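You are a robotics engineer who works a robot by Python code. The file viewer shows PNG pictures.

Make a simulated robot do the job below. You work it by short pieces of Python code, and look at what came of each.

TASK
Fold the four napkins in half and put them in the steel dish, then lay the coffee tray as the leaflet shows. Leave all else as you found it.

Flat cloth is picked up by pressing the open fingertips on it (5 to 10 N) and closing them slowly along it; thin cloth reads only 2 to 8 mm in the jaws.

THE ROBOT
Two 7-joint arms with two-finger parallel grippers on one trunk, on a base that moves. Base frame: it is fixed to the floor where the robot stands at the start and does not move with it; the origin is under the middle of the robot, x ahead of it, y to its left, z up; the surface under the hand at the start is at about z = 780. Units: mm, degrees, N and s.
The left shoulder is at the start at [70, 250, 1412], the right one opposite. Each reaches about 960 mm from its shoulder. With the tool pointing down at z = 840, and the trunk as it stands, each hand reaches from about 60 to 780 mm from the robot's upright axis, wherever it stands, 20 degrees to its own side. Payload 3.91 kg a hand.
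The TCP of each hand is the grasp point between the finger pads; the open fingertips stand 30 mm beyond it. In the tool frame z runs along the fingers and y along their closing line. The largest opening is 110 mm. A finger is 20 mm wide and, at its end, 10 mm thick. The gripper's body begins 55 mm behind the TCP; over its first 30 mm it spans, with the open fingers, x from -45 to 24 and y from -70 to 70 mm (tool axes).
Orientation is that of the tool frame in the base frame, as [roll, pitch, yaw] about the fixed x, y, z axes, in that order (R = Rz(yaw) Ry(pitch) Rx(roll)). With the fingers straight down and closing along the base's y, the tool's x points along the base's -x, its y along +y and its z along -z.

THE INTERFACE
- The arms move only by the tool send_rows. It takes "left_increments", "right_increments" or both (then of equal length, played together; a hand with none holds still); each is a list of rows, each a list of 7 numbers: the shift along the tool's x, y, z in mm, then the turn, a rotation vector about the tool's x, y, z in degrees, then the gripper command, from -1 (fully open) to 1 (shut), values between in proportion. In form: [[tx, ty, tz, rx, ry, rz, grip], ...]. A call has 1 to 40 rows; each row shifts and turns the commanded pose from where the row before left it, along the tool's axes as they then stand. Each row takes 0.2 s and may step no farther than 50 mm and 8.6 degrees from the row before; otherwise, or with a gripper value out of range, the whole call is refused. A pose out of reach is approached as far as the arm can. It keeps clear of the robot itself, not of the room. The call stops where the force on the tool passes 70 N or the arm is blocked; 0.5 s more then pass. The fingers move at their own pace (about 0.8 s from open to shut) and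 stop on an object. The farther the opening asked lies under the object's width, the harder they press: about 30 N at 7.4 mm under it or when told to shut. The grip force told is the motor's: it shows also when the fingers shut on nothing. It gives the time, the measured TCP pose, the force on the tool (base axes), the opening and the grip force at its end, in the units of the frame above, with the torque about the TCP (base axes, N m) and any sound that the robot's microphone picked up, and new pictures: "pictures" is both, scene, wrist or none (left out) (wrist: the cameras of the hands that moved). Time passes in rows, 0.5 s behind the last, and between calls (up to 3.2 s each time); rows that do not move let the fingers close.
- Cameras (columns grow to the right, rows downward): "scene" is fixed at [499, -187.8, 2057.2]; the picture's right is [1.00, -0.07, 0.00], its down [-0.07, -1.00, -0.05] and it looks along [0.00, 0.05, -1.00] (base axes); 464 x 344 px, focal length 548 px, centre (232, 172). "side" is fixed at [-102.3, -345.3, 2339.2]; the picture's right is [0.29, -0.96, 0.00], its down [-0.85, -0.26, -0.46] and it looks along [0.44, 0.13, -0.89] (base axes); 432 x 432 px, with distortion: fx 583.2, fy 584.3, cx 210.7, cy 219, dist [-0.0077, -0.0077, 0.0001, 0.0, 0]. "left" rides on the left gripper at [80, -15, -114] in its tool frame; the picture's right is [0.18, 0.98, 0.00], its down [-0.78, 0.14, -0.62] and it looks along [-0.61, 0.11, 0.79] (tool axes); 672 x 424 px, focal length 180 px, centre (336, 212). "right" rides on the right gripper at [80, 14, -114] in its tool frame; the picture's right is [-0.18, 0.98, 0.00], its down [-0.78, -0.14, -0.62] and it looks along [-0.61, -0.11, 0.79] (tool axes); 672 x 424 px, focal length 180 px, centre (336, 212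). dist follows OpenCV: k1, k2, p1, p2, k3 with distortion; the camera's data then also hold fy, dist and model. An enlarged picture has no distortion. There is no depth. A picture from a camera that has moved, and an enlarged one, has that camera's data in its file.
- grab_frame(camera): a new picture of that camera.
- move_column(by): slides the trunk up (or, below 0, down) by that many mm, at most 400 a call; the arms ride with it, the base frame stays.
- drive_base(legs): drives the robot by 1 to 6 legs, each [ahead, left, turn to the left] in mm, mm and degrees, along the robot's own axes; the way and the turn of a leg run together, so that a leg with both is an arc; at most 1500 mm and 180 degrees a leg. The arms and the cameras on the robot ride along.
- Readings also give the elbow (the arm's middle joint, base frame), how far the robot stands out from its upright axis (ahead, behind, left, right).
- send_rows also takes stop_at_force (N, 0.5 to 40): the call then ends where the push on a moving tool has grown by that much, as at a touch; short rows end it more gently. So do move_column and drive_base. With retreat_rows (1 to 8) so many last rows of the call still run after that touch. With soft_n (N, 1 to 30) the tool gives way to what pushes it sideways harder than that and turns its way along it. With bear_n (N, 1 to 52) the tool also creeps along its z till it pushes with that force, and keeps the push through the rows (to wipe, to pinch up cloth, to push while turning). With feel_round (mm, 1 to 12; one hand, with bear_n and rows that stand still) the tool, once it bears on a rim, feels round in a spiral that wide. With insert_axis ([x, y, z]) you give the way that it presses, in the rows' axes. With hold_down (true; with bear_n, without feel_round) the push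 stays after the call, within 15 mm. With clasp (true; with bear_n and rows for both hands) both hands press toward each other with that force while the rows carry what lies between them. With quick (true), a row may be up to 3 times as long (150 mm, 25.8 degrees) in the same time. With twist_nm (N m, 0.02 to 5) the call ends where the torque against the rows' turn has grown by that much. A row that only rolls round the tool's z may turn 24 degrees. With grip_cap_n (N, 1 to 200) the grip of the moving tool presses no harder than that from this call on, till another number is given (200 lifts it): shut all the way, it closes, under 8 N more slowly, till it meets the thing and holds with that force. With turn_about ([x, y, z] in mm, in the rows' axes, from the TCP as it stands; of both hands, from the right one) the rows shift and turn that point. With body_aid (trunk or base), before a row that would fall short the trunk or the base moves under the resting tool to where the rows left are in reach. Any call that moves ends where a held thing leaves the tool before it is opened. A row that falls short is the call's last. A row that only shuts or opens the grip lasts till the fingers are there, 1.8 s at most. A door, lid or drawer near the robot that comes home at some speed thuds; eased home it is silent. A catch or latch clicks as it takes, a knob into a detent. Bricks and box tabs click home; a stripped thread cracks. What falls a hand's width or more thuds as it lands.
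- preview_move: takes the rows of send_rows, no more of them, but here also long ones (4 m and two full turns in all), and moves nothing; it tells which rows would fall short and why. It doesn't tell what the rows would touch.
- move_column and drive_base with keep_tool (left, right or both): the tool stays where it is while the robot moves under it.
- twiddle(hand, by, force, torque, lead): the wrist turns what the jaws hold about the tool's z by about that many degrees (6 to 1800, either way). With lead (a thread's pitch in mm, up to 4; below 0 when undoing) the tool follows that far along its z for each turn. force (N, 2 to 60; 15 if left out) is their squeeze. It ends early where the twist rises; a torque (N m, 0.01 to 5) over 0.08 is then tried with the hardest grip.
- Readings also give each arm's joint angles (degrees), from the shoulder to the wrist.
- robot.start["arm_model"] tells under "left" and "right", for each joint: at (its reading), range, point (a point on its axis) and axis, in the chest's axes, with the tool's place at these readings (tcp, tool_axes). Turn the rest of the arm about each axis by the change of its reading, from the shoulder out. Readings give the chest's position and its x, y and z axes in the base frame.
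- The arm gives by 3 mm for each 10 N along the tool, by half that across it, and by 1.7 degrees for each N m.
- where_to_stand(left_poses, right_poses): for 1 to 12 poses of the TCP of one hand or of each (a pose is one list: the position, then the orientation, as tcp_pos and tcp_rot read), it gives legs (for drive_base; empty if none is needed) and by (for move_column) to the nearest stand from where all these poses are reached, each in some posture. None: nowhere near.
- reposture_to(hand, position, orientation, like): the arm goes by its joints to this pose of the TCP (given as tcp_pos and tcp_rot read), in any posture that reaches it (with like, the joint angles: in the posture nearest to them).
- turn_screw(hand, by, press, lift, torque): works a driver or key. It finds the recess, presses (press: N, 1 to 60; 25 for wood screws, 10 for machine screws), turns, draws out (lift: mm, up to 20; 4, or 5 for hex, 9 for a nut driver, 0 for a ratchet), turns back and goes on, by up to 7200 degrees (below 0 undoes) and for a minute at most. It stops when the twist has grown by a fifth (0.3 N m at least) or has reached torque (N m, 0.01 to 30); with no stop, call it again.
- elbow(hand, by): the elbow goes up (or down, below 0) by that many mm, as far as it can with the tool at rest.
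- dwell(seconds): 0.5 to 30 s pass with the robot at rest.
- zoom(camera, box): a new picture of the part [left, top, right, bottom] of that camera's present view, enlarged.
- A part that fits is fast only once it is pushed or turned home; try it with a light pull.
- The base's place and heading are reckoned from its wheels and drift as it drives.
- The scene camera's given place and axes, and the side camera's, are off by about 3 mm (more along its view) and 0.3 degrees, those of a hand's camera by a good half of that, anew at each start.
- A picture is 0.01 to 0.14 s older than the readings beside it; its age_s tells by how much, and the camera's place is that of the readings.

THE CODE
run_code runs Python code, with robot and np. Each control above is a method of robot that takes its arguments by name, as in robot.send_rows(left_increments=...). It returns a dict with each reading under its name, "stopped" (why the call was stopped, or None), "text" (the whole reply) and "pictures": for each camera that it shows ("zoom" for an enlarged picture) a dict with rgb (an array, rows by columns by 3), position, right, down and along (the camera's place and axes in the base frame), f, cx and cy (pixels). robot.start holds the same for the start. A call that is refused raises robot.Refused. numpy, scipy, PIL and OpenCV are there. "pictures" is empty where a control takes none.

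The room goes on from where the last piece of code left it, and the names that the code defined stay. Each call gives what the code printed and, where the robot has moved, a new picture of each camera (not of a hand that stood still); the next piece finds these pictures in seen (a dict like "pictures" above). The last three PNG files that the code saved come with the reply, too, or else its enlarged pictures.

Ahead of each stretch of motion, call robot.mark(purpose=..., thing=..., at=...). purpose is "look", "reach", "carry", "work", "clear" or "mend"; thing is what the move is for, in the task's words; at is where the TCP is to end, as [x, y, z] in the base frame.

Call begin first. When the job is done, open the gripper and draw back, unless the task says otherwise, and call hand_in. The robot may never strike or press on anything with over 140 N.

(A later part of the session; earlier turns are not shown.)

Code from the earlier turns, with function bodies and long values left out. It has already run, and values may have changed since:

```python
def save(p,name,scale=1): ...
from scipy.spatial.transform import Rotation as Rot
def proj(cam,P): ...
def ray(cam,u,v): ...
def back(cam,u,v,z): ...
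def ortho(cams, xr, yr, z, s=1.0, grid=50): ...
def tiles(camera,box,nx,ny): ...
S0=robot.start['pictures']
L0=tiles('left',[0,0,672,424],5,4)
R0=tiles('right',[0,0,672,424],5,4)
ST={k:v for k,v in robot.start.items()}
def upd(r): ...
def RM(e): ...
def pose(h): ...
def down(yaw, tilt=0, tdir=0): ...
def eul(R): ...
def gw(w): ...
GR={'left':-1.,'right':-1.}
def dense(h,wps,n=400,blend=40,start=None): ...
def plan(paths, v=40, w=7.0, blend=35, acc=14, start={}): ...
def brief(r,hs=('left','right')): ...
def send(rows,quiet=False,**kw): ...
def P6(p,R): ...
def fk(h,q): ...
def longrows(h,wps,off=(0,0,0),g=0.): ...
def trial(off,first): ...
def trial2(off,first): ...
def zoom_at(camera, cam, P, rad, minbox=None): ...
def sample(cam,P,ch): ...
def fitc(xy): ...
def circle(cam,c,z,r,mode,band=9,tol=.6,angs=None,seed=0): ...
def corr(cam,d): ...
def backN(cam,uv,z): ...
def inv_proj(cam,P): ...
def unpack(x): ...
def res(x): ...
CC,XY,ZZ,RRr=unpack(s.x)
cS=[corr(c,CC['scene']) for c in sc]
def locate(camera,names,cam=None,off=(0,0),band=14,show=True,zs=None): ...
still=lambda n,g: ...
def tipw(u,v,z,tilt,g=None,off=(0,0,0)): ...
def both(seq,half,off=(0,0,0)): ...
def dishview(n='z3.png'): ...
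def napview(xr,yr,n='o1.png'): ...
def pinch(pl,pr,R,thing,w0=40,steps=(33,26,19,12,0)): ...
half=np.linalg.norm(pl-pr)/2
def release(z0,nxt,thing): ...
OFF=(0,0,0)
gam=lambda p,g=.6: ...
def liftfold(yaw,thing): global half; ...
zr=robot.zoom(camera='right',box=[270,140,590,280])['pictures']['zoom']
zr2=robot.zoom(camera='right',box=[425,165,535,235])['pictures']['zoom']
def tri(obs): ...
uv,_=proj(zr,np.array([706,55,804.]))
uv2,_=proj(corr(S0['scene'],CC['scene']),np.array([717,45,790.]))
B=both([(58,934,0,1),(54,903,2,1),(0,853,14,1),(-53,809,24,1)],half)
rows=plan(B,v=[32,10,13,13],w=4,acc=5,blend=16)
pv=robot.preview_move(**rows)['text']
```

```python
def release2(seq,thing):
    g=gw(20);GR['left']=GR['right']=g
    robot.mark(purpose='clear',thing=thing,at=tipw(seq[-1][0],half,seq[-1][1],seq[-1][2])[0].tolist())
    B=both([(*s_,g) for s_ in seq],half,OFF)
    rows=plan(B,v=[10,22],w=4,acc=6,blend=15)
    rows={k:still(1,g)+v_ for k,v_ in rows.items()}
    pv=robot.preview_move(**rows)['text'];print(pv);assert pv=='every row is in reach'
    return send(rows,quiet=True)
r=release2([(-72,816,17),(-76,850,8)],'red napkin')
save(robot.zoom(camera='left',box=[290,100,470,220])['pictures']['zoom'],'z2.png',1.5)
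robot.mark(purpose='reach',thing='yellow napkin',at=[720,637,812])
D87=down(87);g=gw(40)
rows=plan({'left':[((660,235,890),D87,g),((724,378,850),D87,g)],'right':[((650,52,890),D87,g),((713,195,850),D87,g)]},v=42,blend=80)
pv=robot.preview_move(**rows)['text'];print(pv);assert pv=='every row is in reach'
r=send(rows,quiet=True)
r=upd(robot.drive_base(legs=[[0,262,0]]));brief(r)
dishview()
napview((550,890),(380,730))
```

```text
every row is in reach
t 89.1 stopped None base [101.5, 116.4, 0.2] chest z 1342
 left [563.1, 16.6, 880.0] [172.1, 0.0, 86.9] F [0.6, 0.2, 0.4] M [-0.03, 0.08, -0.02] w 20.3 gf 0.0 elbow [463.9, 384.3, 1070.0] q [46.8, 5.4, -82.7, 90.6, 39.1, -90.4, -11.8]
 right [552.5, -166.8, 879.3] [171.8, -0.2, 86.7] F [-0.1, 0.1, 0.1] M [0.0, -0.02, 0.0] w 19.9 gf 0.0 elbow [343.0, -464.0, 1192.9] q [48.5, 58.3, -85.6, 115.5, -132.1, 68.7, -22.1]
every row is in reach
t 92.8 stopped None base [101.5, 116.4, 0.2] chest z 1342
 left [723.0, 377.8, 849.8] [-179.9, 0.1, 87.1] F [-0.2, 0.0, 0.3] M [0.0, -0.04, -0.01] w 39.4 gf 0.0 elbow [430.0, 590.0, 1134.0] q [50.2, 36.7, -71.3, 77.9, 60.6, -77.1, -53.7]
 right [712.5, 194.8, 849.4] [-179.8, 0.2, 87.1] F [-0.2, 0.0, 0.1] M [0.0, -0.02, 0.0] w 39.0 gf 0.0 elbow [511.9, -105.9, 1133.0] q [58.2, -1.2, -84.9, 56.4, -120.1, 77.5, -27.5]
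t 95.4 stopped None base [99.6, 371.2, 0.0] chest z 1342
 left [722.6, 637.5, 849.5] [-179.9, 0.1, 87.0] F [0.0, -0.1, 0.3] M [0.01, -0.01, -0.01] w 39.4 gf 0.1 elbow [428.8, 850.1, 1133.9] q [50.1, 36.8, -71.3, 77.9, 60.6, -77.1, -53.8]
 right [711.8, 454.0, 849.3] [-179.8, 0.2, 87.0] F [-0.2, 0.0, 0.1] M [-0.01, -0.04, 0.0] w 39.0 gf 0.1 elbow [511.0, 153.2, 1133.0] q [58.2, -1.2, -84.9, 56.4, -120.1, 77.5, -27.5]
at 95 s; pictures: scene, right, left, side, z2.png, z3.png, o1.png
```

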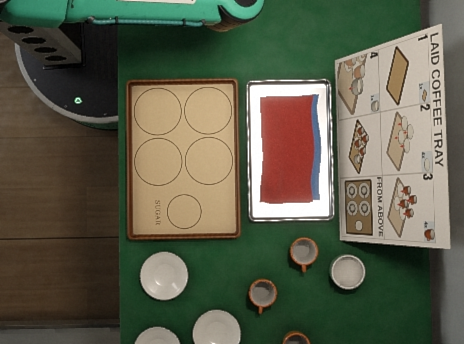

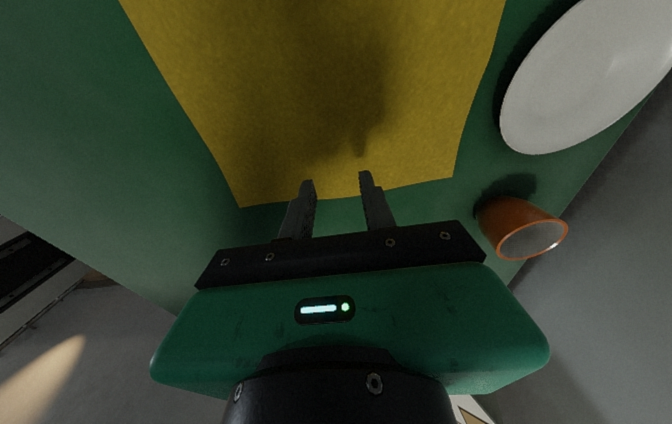

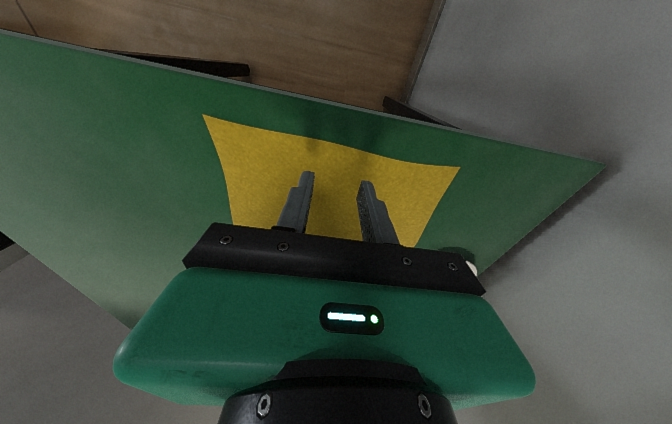

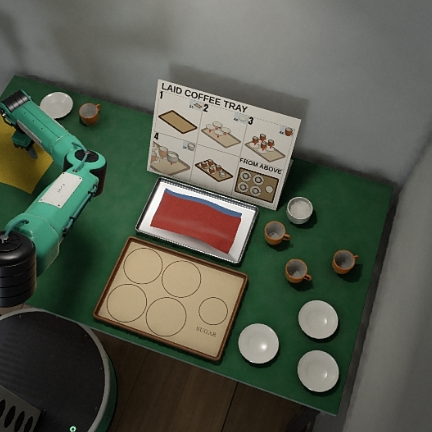

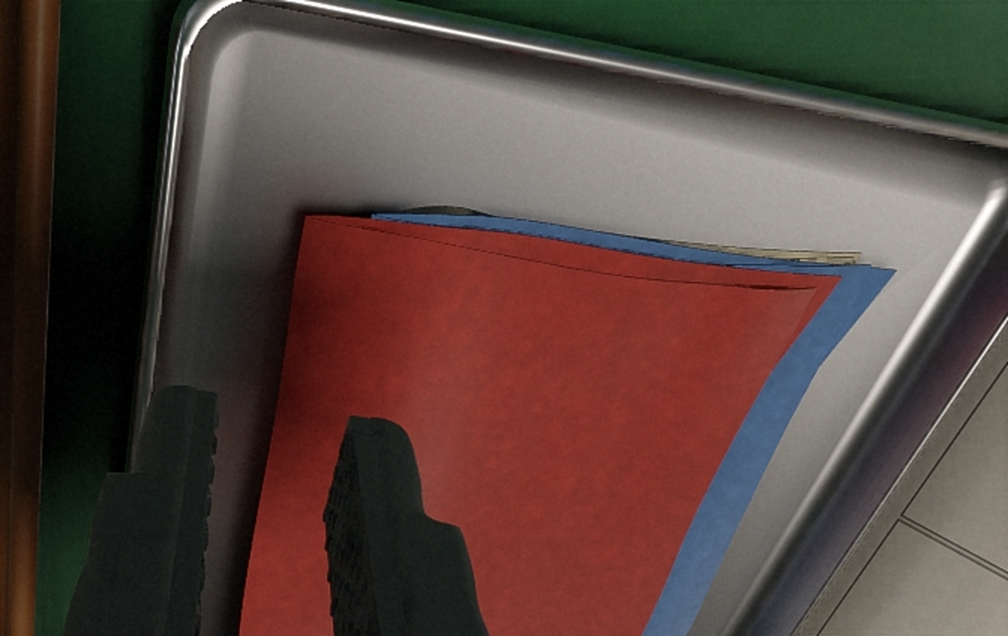

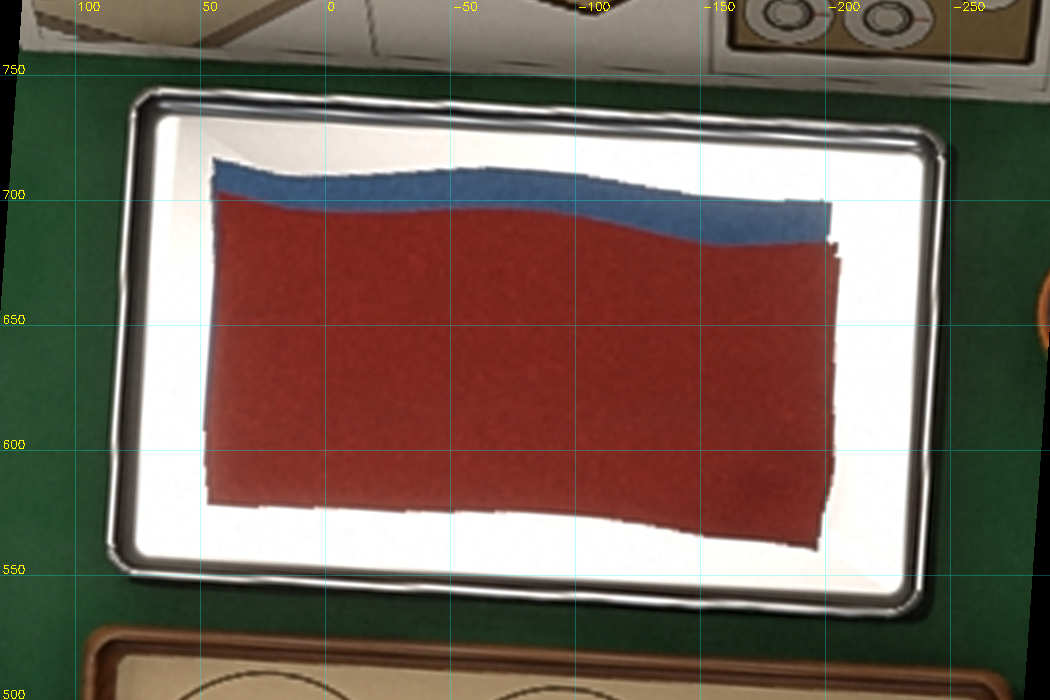

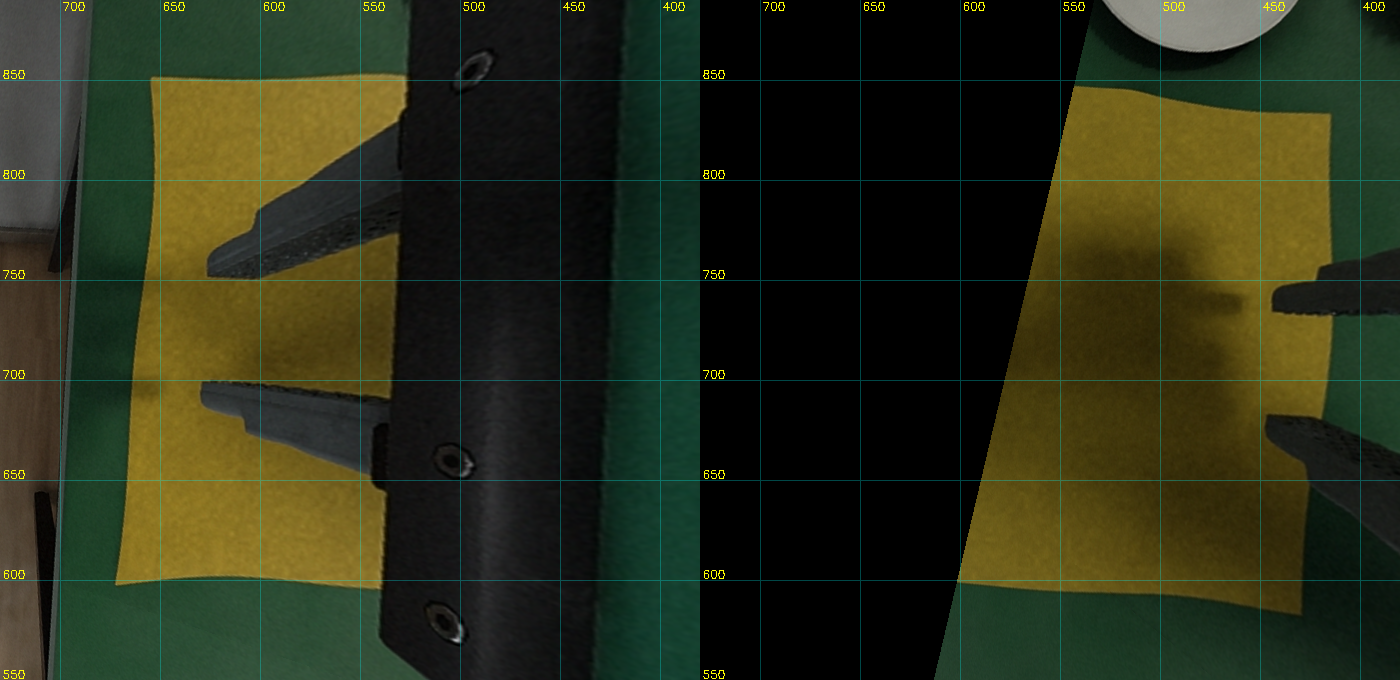

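```python
pinch((725,629),(711,448),down(85.5),'yellow napkin')
zsau=robot.zoom(camera='right',box=[500,0,672,180])['pictures']['zoom'];save(gam(zsau,.7),'z3.png',2)
zcup=robot.zoom(camera='right',box=[480,180,660,300])['pictures']['zoom']
```

```text
t 96.5 stopped None base [99.6, 371.1, 0.0] chest z 1342
 left [724.8, 629.5, 816.2] [-179.7, 0.2, 85.5] F [0.0, -0.1, 0.3] M [0.02, 0.0, 0.0] w 39.4 gf 0.1 elbow [431.9, 832.0, 1120.0] q [48.7, 33.8, -72.0, 72.9, 59.5, -74.1, -56.6]
 right [710.8, 447.8, 817.1] [-179.9, -0.1, 85.5] F [-0.1, 0.2, 0.0] M [-0.02, -0.02, 0.0] w 39.0 gf 0.1 elbow [503.0, 157.9, 1121.0] q [56.1, -1.8, -85.6, 52.7, -120.8, 74.0, -28.1]
t 104.3 stopped None base [99.6, 371.1, 0.0] chest z 1342
 left [725.2, 628.5, 812.6] [-179.9, 0.0, 85.6] F [-0.3, 0.0, 6.7] M [0.01, -0.01, -0.01] w 2.0 gf 6.4 elbow [433.0, 829.0, 1119.1] q [48.5, 33.4, -72.0, 72.0, 59.2, -73.6, -56.8]
 right [710.6, 448.7, 812.2] [-179.9, 0.3, 85.6] F [-1.7, -1.4, 7.1] M [-0.04, 0.02, -0.01] w 2.7 gf 2.9 elbow [500.9, 164.0, 1120.0] q [55.9, -2.7, -85.9, 50.9, -120.8, 73.5, -28.7]
at 104 s; pictures: scene, right, left, side, z1.png, z2.png, z3.png
```

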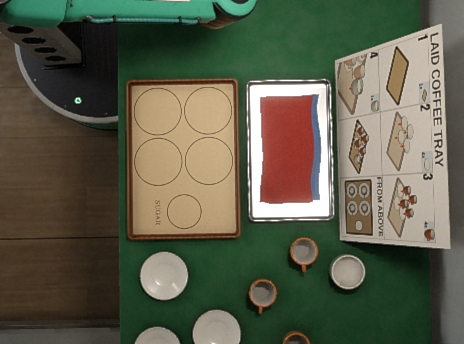

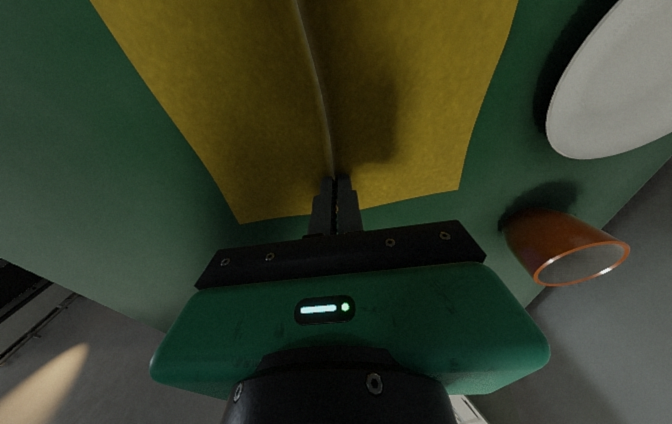

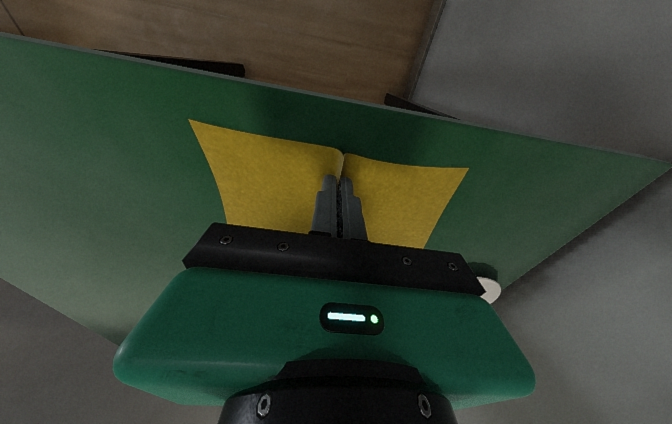

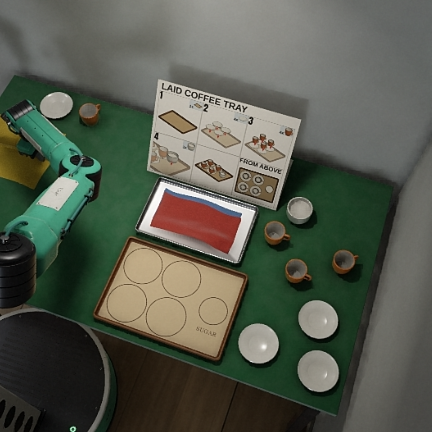

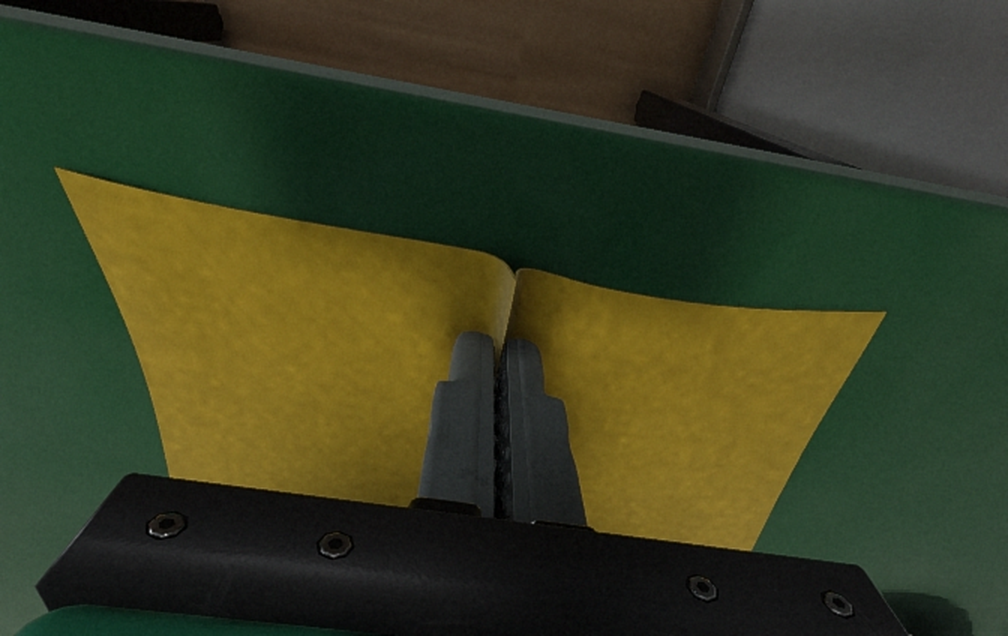

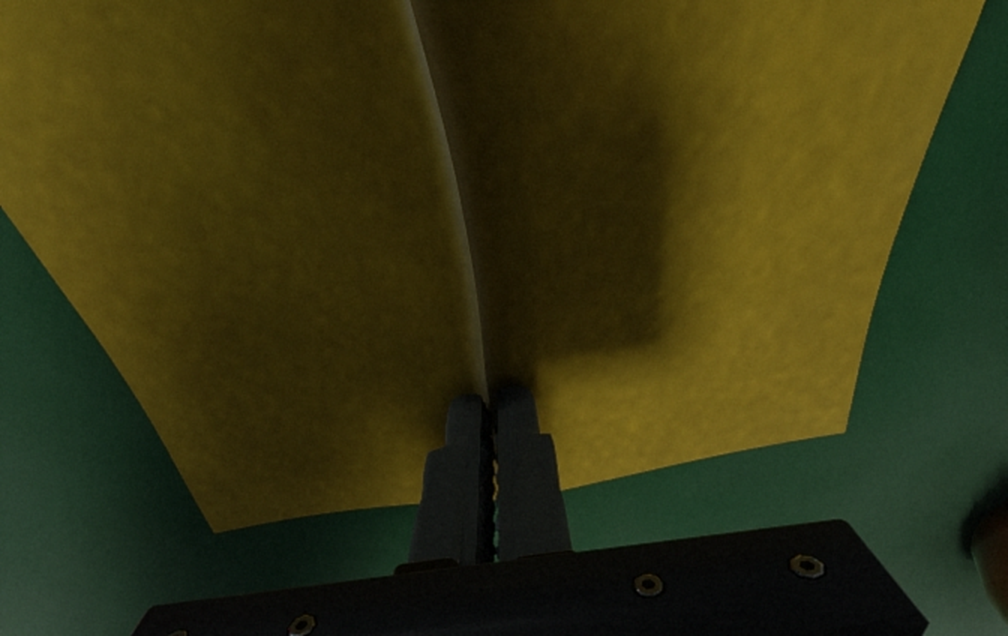

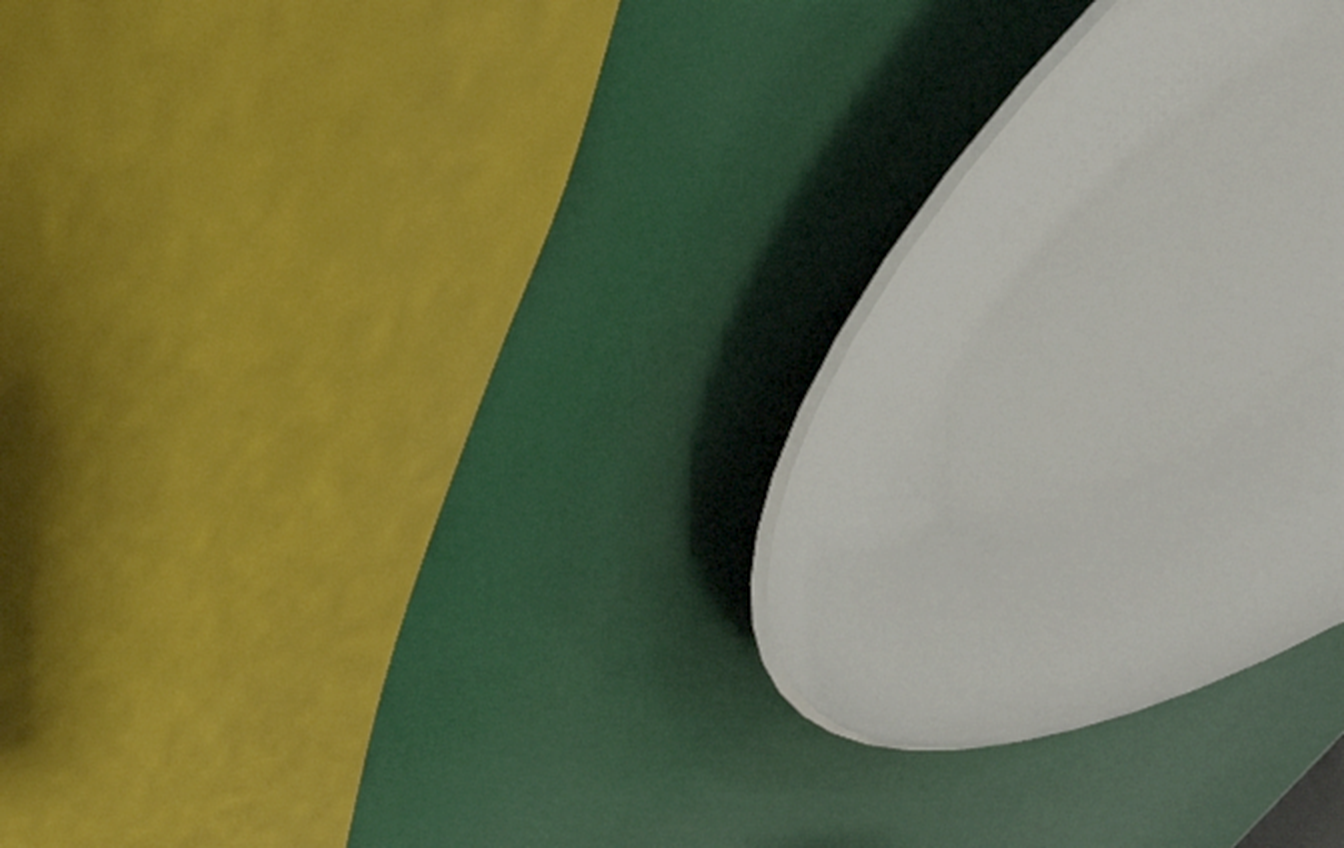

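```python
liftfold(85.5,'yellow napkin')
assert ST['left_gripper_width']>1.2 and ST['right_gripper_width']>1.2
o=locate('right',['s4'],band=8)
robot.mark(purpose='carry',thing='yellow napkin',at=tipw(-56,half,812,24)[0].tolist())
r=upd(robot.drive_base(legs=[[0,-260,0]]));brief(r)
zr=robot.zoom(camera='right',box=[150,140,480,280])['pictures']['zoom']
save(np.hstack([ortho(zr,(450,780),(-50,150),804,2.5,50),ortho(cS,(450,780),(-50,150),804,2.5,50)]),'o1.png')
save(robot.zoom(camera='side',box=[30,110,170,240])['pictures']['zoom'],'z1.png',2)
```

```text
every row is in reach
t 106.5 stopped None base [99.6, 371.1, 0.0] chest z 1342
 left [724.8, 629.3, 964.3] [-179.8, 0.0, 85.6] F [-0.3, 0.0, -0.1] M [-0.02, -0.03, -0.01] w 2.0 gf 5.8 elbow [439.0, 868.9, 1172.1] q [56.2, 40.1, -67.0, 88.5, 64.7, -89.1, -51.0]
 right [710.6, 447.6, 965.5] [-179.9, -0.1, 85.6] F [-0.3, 0.2, -0.2] M [-0.01, -0.05, -0.01] w 2.0 gf 29.9 elbow [536.9, 117.0, 1181.1] q [65.8, 4.0, -81.7, 70.9, -114.9, 87.7, -20.1]
right s4 at [905.2 484.1] r 53.71 n 107 d [-0.5 -3.2] by size [906.1 483.9 798.9]
t 109.0 stopped None base [100.8, 119.6, -0.0] chest z 1342
 left [722.8, 374.9, 963.6] [179.7, 0.1, 85.6] F [-0.4, 0.3, -0.2] M [-0.07, -0.06, -0.01] w 2.0 gf 5.8 elbow [436.0, 613.0, 1172.0] q [56.1, 40.3, -67.0, 88.8, 64.4, -88.8, -50.9]
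 right [708.6, 193.0, 964.6] [-179.9, 0.0, 85.7] F [-0.4, 0.3, 0.1] M [0.0, -0.07, -0.01] w 2.0 gf 30.1 elbow [534.9, -139.0, 1180.0] q [65.8, 4.0, -81.8, 70.8, -114.9, 87.6, -20.1]
at 110 s; pictures: scene, right, left, side, z2.png, o1.png, z1.png
```

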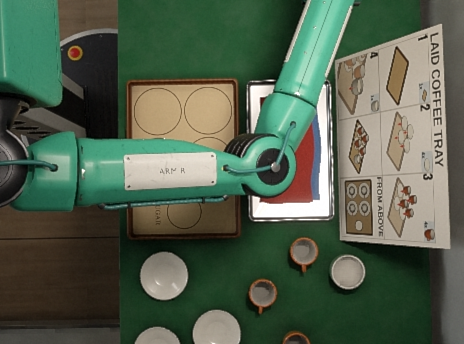

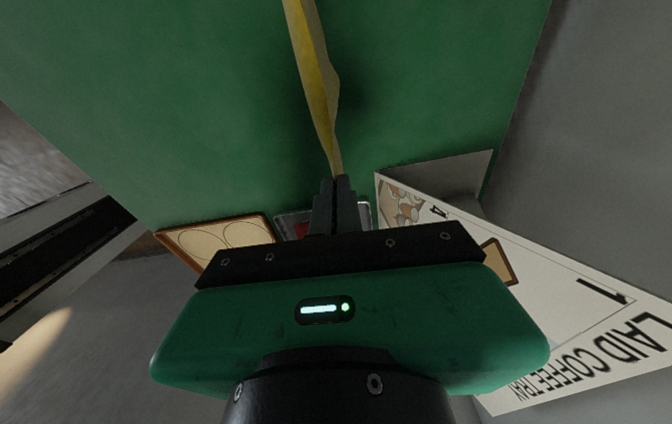

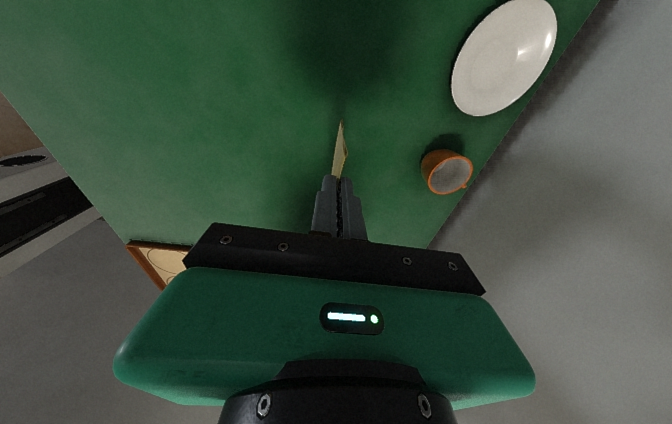

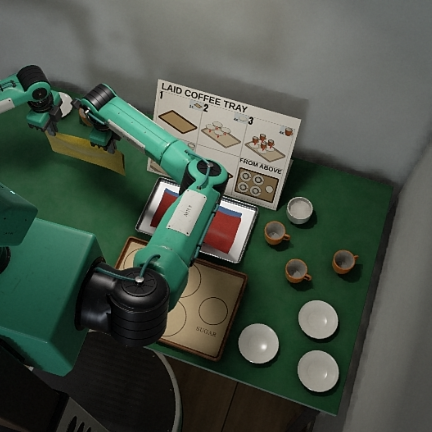

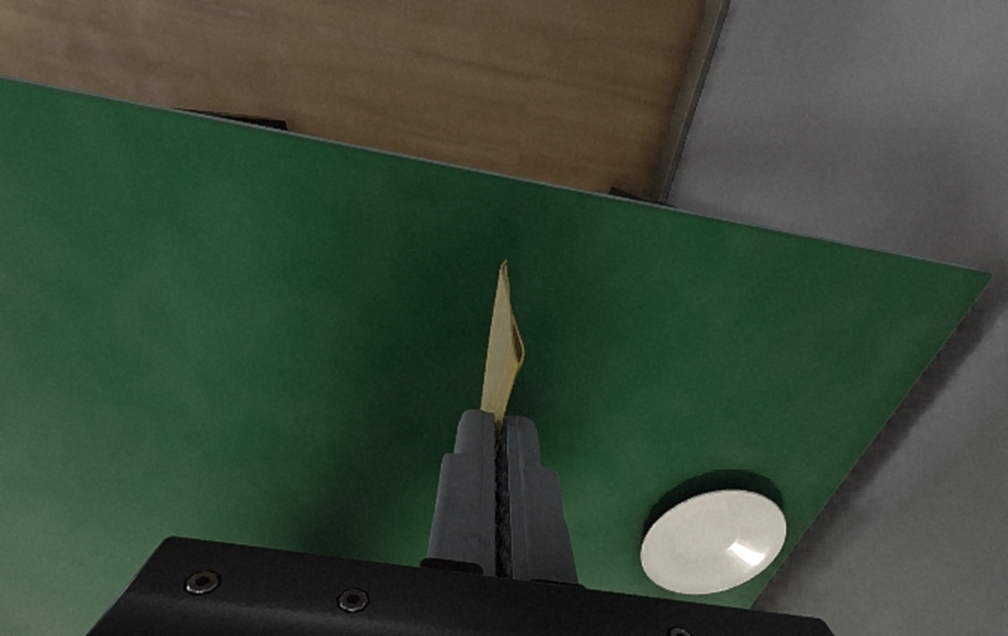

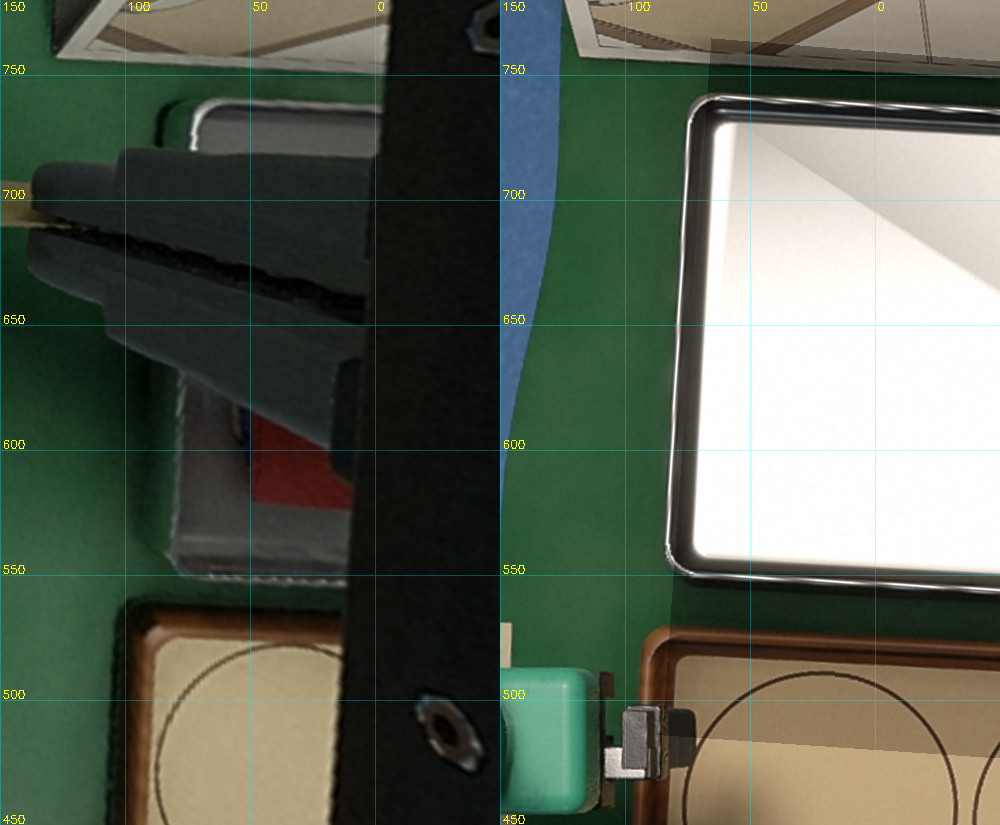

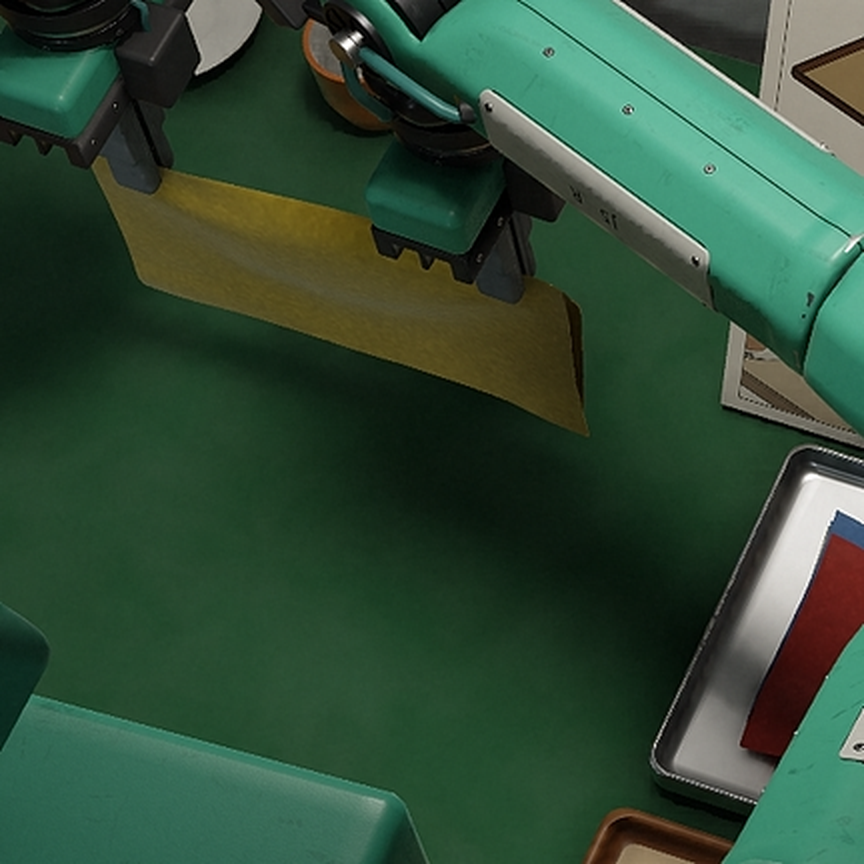

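```python
OFF=(-1.5,-1.5,0)
B=both([(55,936,0,1),(51,906,2,1),(-2,857,14,1),(-54,813,24,1)],half,OFF)
rows=plan(B,v=[30,10,13,13],w=4,acc=5,blend=16)
pv=robot.preview_move(**rows)['text'];print(len(rows['left_increments']),pv)
assert pv=='every row is in reach'
r=send(rows,quiet=True)
save(robot.zoom(camera='left',box=[200,20,560,260])['pictures']['zoom'],'z2.png',1.5)
dishview()
```

```text
32 every row is in reach
t 117.4 stopped None base [100.8, 119.6, -0.0] chest z 1342
 left [574.4, 9.5, 839.7] [156.2, -0.4, 86.9] F [1.1, 0.5, 0.2] M [-0.09, 0.13, -0.06] w 2.0 gf 6.0 elbow [457.0, 379.0, 1064.0] q [46.1, 4.4, -91.3, 88.1, 22.2, -82.6, -4.1]
 right [565.4, -171.3, 840.1] [155.8, -0.3, 87.0] F [-0.1, 0.0, 0.0] M [0.02, 0.03, 0.01] w 2.0 gf 30.1 elbow [316.0, -460.0, 1167.0] q [39.5, 58.0, -84.4, 113.7, -156.9, 59.8, -12.8]
at 117 s; pictures: scene, right, left, side, z2.png, z3.png
```

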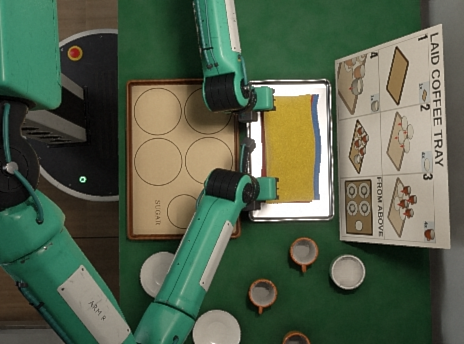

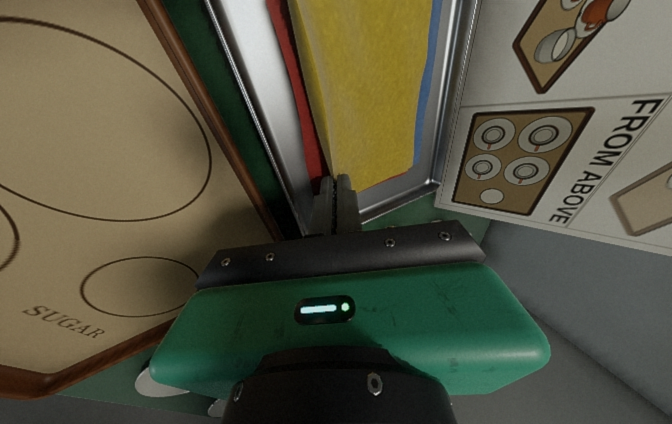

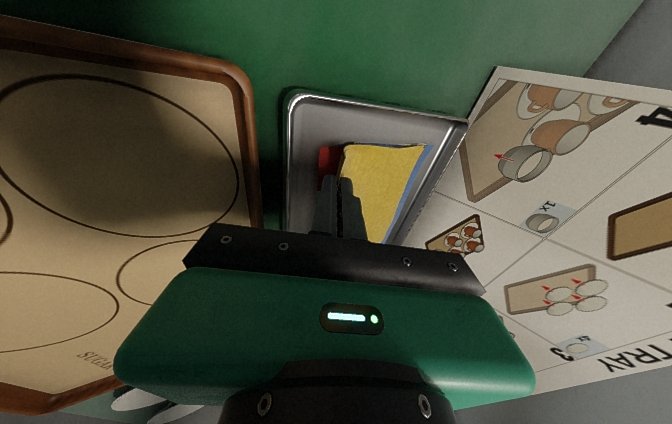

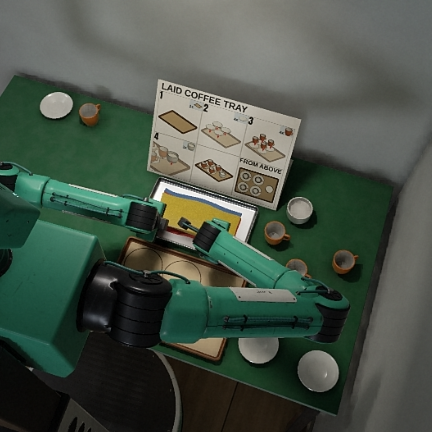

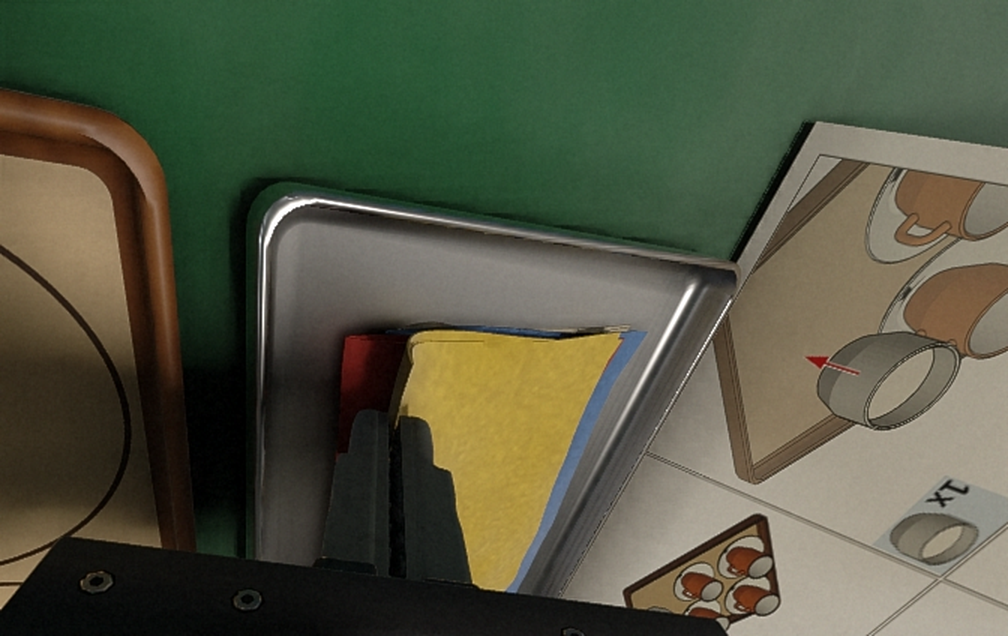

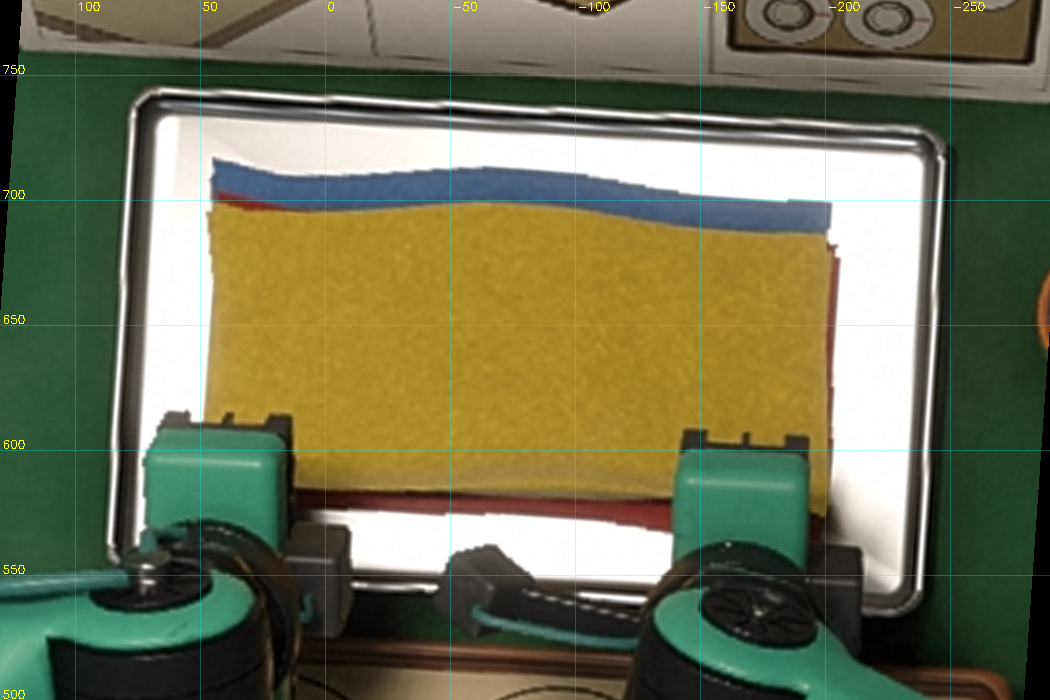

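```python
r=release2([(-74,819,17),(-78,855,8)],'yellow napkin')
save(robot.zoom(camera='left',box=[290,100,470,220])['pictures']['zoom'],'z2.png',1.5)
save(robot.zoom(camera='right',box=[290,0,500,200])['pictures']['zoom'],'z1.png',1.5)
dishview()
```

```text
every row is in reach
t 119.7 stopped None base [100.8, 119.6, -0.0] chest z 1341
 left [557.9, 12.4, 884.3] [171.8, 0.1, 86.9] F [0.2, 0.1, 0.4] M [-0.01, 0.02, -0.02] w 20.3 gf 0.0 elbow [468.9, 382.0, 1076.8] q [48.4, 4.7, -84.4, 90.7, 40.3, -90.0, -9.9]
 right [549.3, -167.7, 884.4] [172.2, 0.0, 87.1] F [-0.3, 0.0, 0.2] M [0.0, -0.03, 0.0] w 19.9 gf 0.0 elbow [333.9, -464.2, 1190.9] q [47.0, 58.9, -82.9, 116.0, -131.3, 70.2, -23.9]
at 120 s; pictures: scene, right, left, side, z2.png, z1.png, z3.png
```

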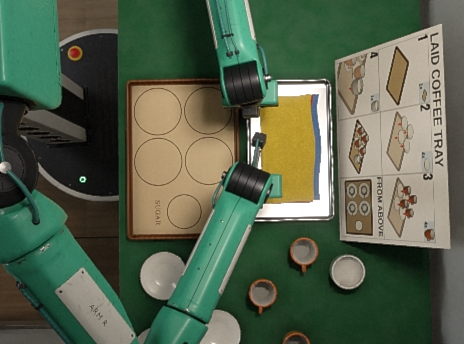

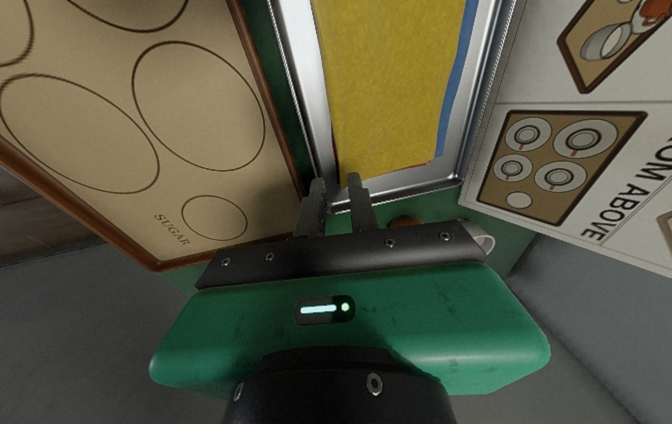

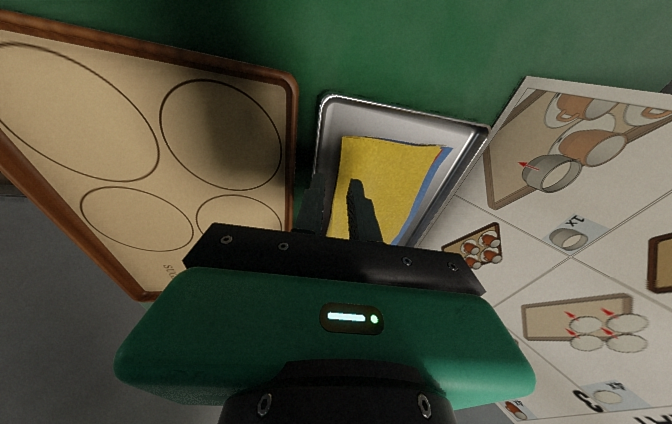

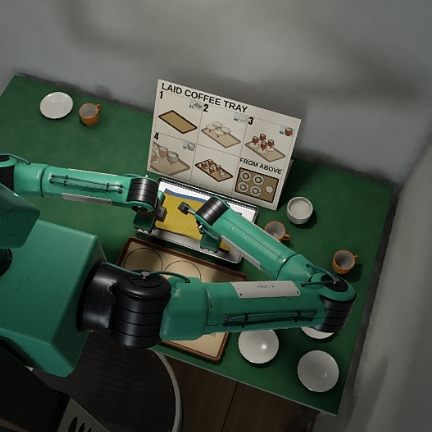

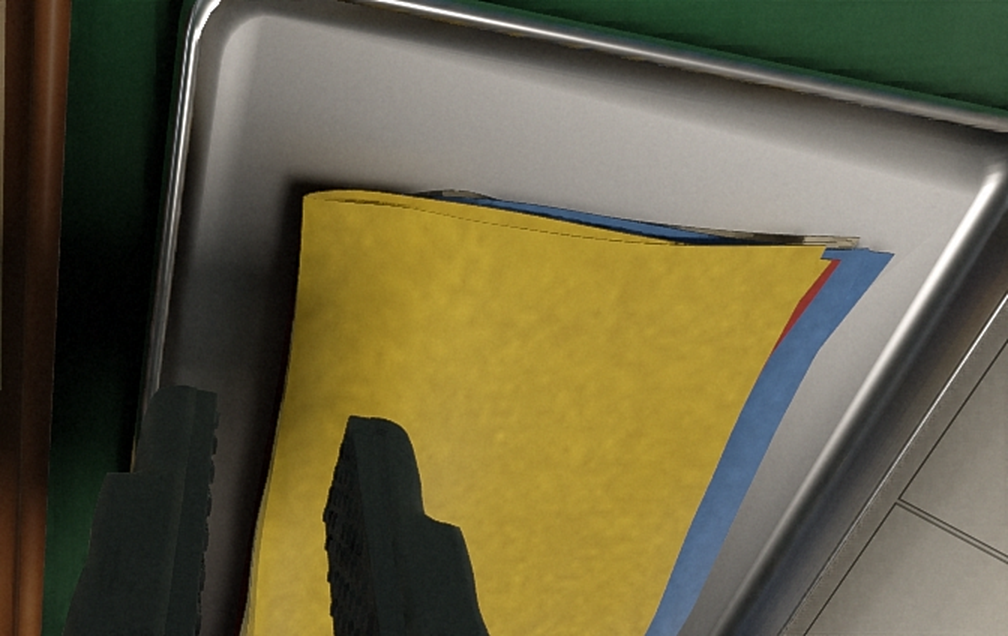

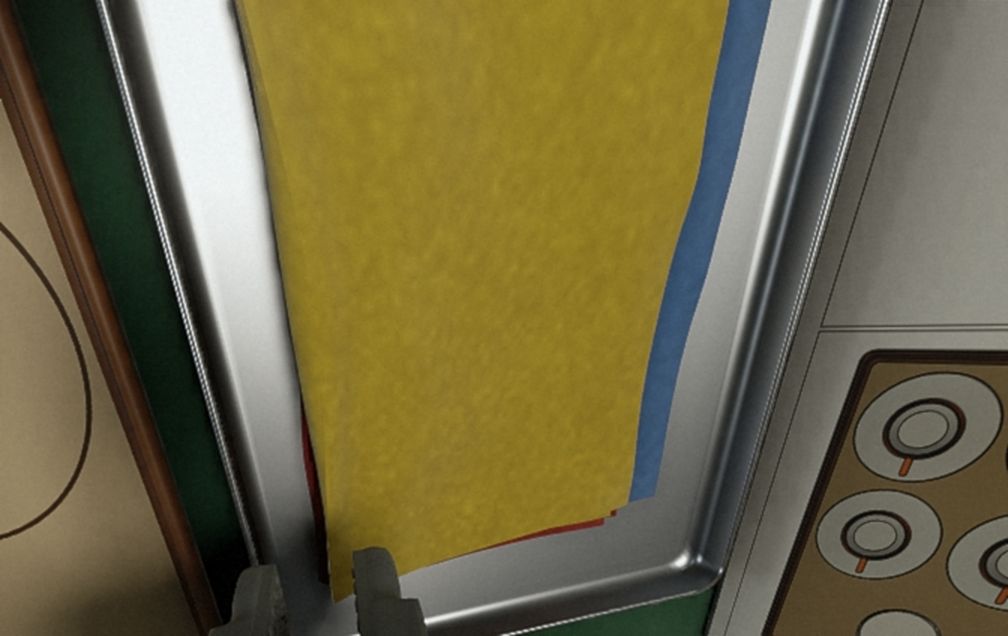

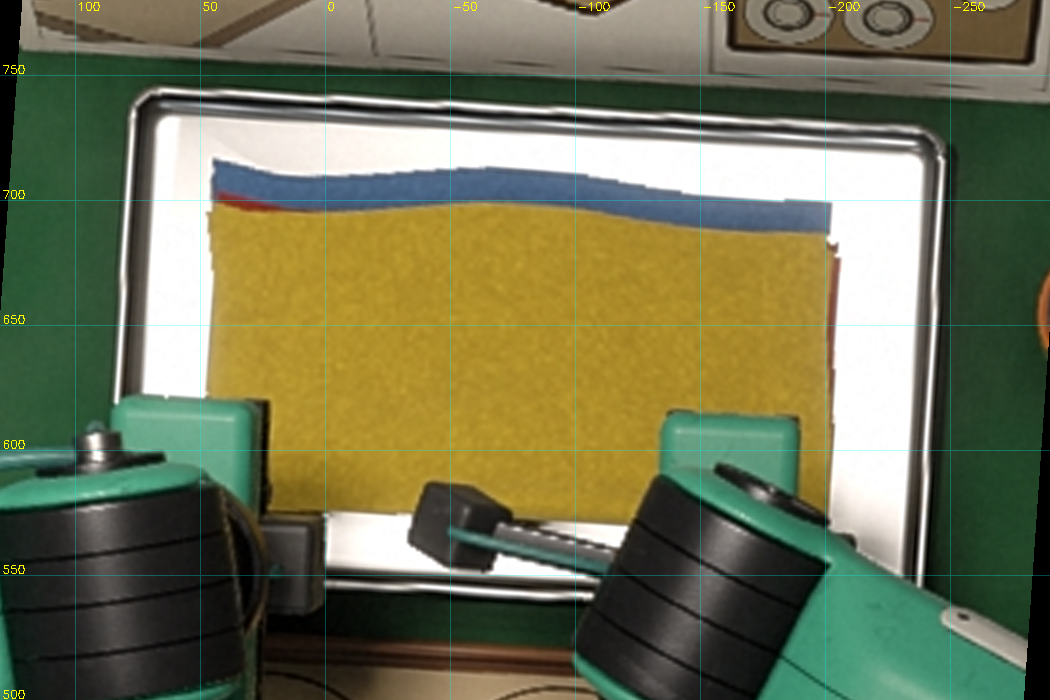

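```python
def totool(cam,p,R):
    # camera in a frame: X=-tool x, Y=tool y, Z=-tool z (as if pointing down, yaw 180)
    F=Rot.from_matrix(np.diag([-1.,1,-1]))*R.inv();c=dict(cam)
    c['position']=F.apply(np.array(cam['position'])-p)
    for k in('right','down','along'): c[k]=F.apply(np.array(cam[k]))
    return c
ims=[]
for h,T in(('left',L0),('right',R0)):
    p=np.array(robot.start[h+'_tcp_pos']);R=RM(robot.start[h+'_tcp_rot'])
    cs=[totool(c,p,R) for c in T];print(cs[0]['position'])
    ims.append(np.hstack([ortho(cs,(-25,25),yr,-30,12,5) for yr in((35,75),(-75,-35))]))
im=np.vstack(ims);save(np.clip((im/255.)**.6*255,0,255).astype(np.uint8),'o1.png')
def tipz(c,z,R): return (np.array([c[0],c[1],z])-30*R.apply([0,0,1]),R)
for off in [(35,50,0),(60,50,0)]:
  for T in (0,10,15):
    Ra=down(185,T,5);Rb=down(132,T,-48);Rc=down(155,T,-25);Rd=down(87,T,-93)
    Lw=[tipz(XY['s4'],850,Ra),tipz(XY['s4'],789,Ra),tipz(XY['s4'],850,Ra),tipz(XY['c3'],850,Rb),tipz(XY['c3'],795,Rb),tipz(XY['u4'],870,Rc),tipz(XY['u4'],812,Rc),tipz(XY['c3'],880,Rd),tipz(XY['c3'],820,Rd)]
    print(off,T,'L',robot.preview_move(left_increments=longrows('left',Lw[:5],off),right_increments=longrows('right',[tipz(XY['s1'],850,down(132))]*5,off))['text'])
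    print(off,T,'L',robot.preview_move(left_increments=longrows('left',Lw[5:],off),right_increments=longrows('right',[tipz(XY['s1'],850,down(132))]*4,off))['text'])
  Ra=down(132);Rd=down(87)
  for seq in ([('s1',789,Ra),('s1',850,Ra),('c1',850,Ra),('c1',795,Ra),('s2',789,Ra),('c2',850,Ra),('s3',789,down(100)),('c4',850,Ra)],[('u1',812,Rd),('c1',890,Rd),('u3',812,down(130)),('c4',890,Rd),('b',805,down(132)),('cs',880,down(132))]):
    print(off,'R',robot.preview_move(right_increments=longrows('right',[tipz(XY[n],z,R) for n,z,R in seq],off),left_increments=longrows('left',[tipz((700,450),880,down(160))]*len(seq),off))['text'])
```

```text
[-80.4030042  -14.79414819 112.88954821]
[-79.22550648  14.51029596 113.51193961]
(35, 50, 0) 0 L left hand would fall short: row 2 (row 2: joint 4 at its end (1 is at the shoulder); short by 16.0 mm and 0.0 degrees; another posture of the arm reaches the last pose; with body_aid the robot looks for a place from which the rows are in reach)
(35, 50, 0) 0 L every row is in reach
(35, 50, 0) 10 L every row is in reach
(35, 50, 0) 10 L every row is in reach
(35, 50, 0) 15 L every row is in reach
(35, 50, 0) 15 L every row is in reach
(35, 50, 0) R every row is in reach
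(35, 50, 0) R right hand would fall short: row 4 (row 4: joint 4 at its end (1 is at the shoulder); short by 30.0 mm and 2.0 degrees; another posture of the arm reaches the last pose; with body_aid the robot looks for a place from which the rows are in reach)
(60, 50, 0) 0 L every row is in reach
(60, 50, 0) 0 L every row is in reach
(60, 50, 0) 10 L every row is in reach
(60, 50, 0) 10 L every row is in reach
(60, 50, 0) 15 L every row is in reach
(60, 50, 0) 15 L every row is in reach
(60, 50, 0) R every row is in reach
(60, 50, 0) R right hand would fall short: row 4 (row 4: joint 4 at its end (1 is at the shoulder); short by 54.0 mm and 4.0 degrees; another posture of the arm reaches the last pose; with body_aid the robot looks for a place from which the rows are in reach)
at 120 s; pictures: scene, side, o1.png
```

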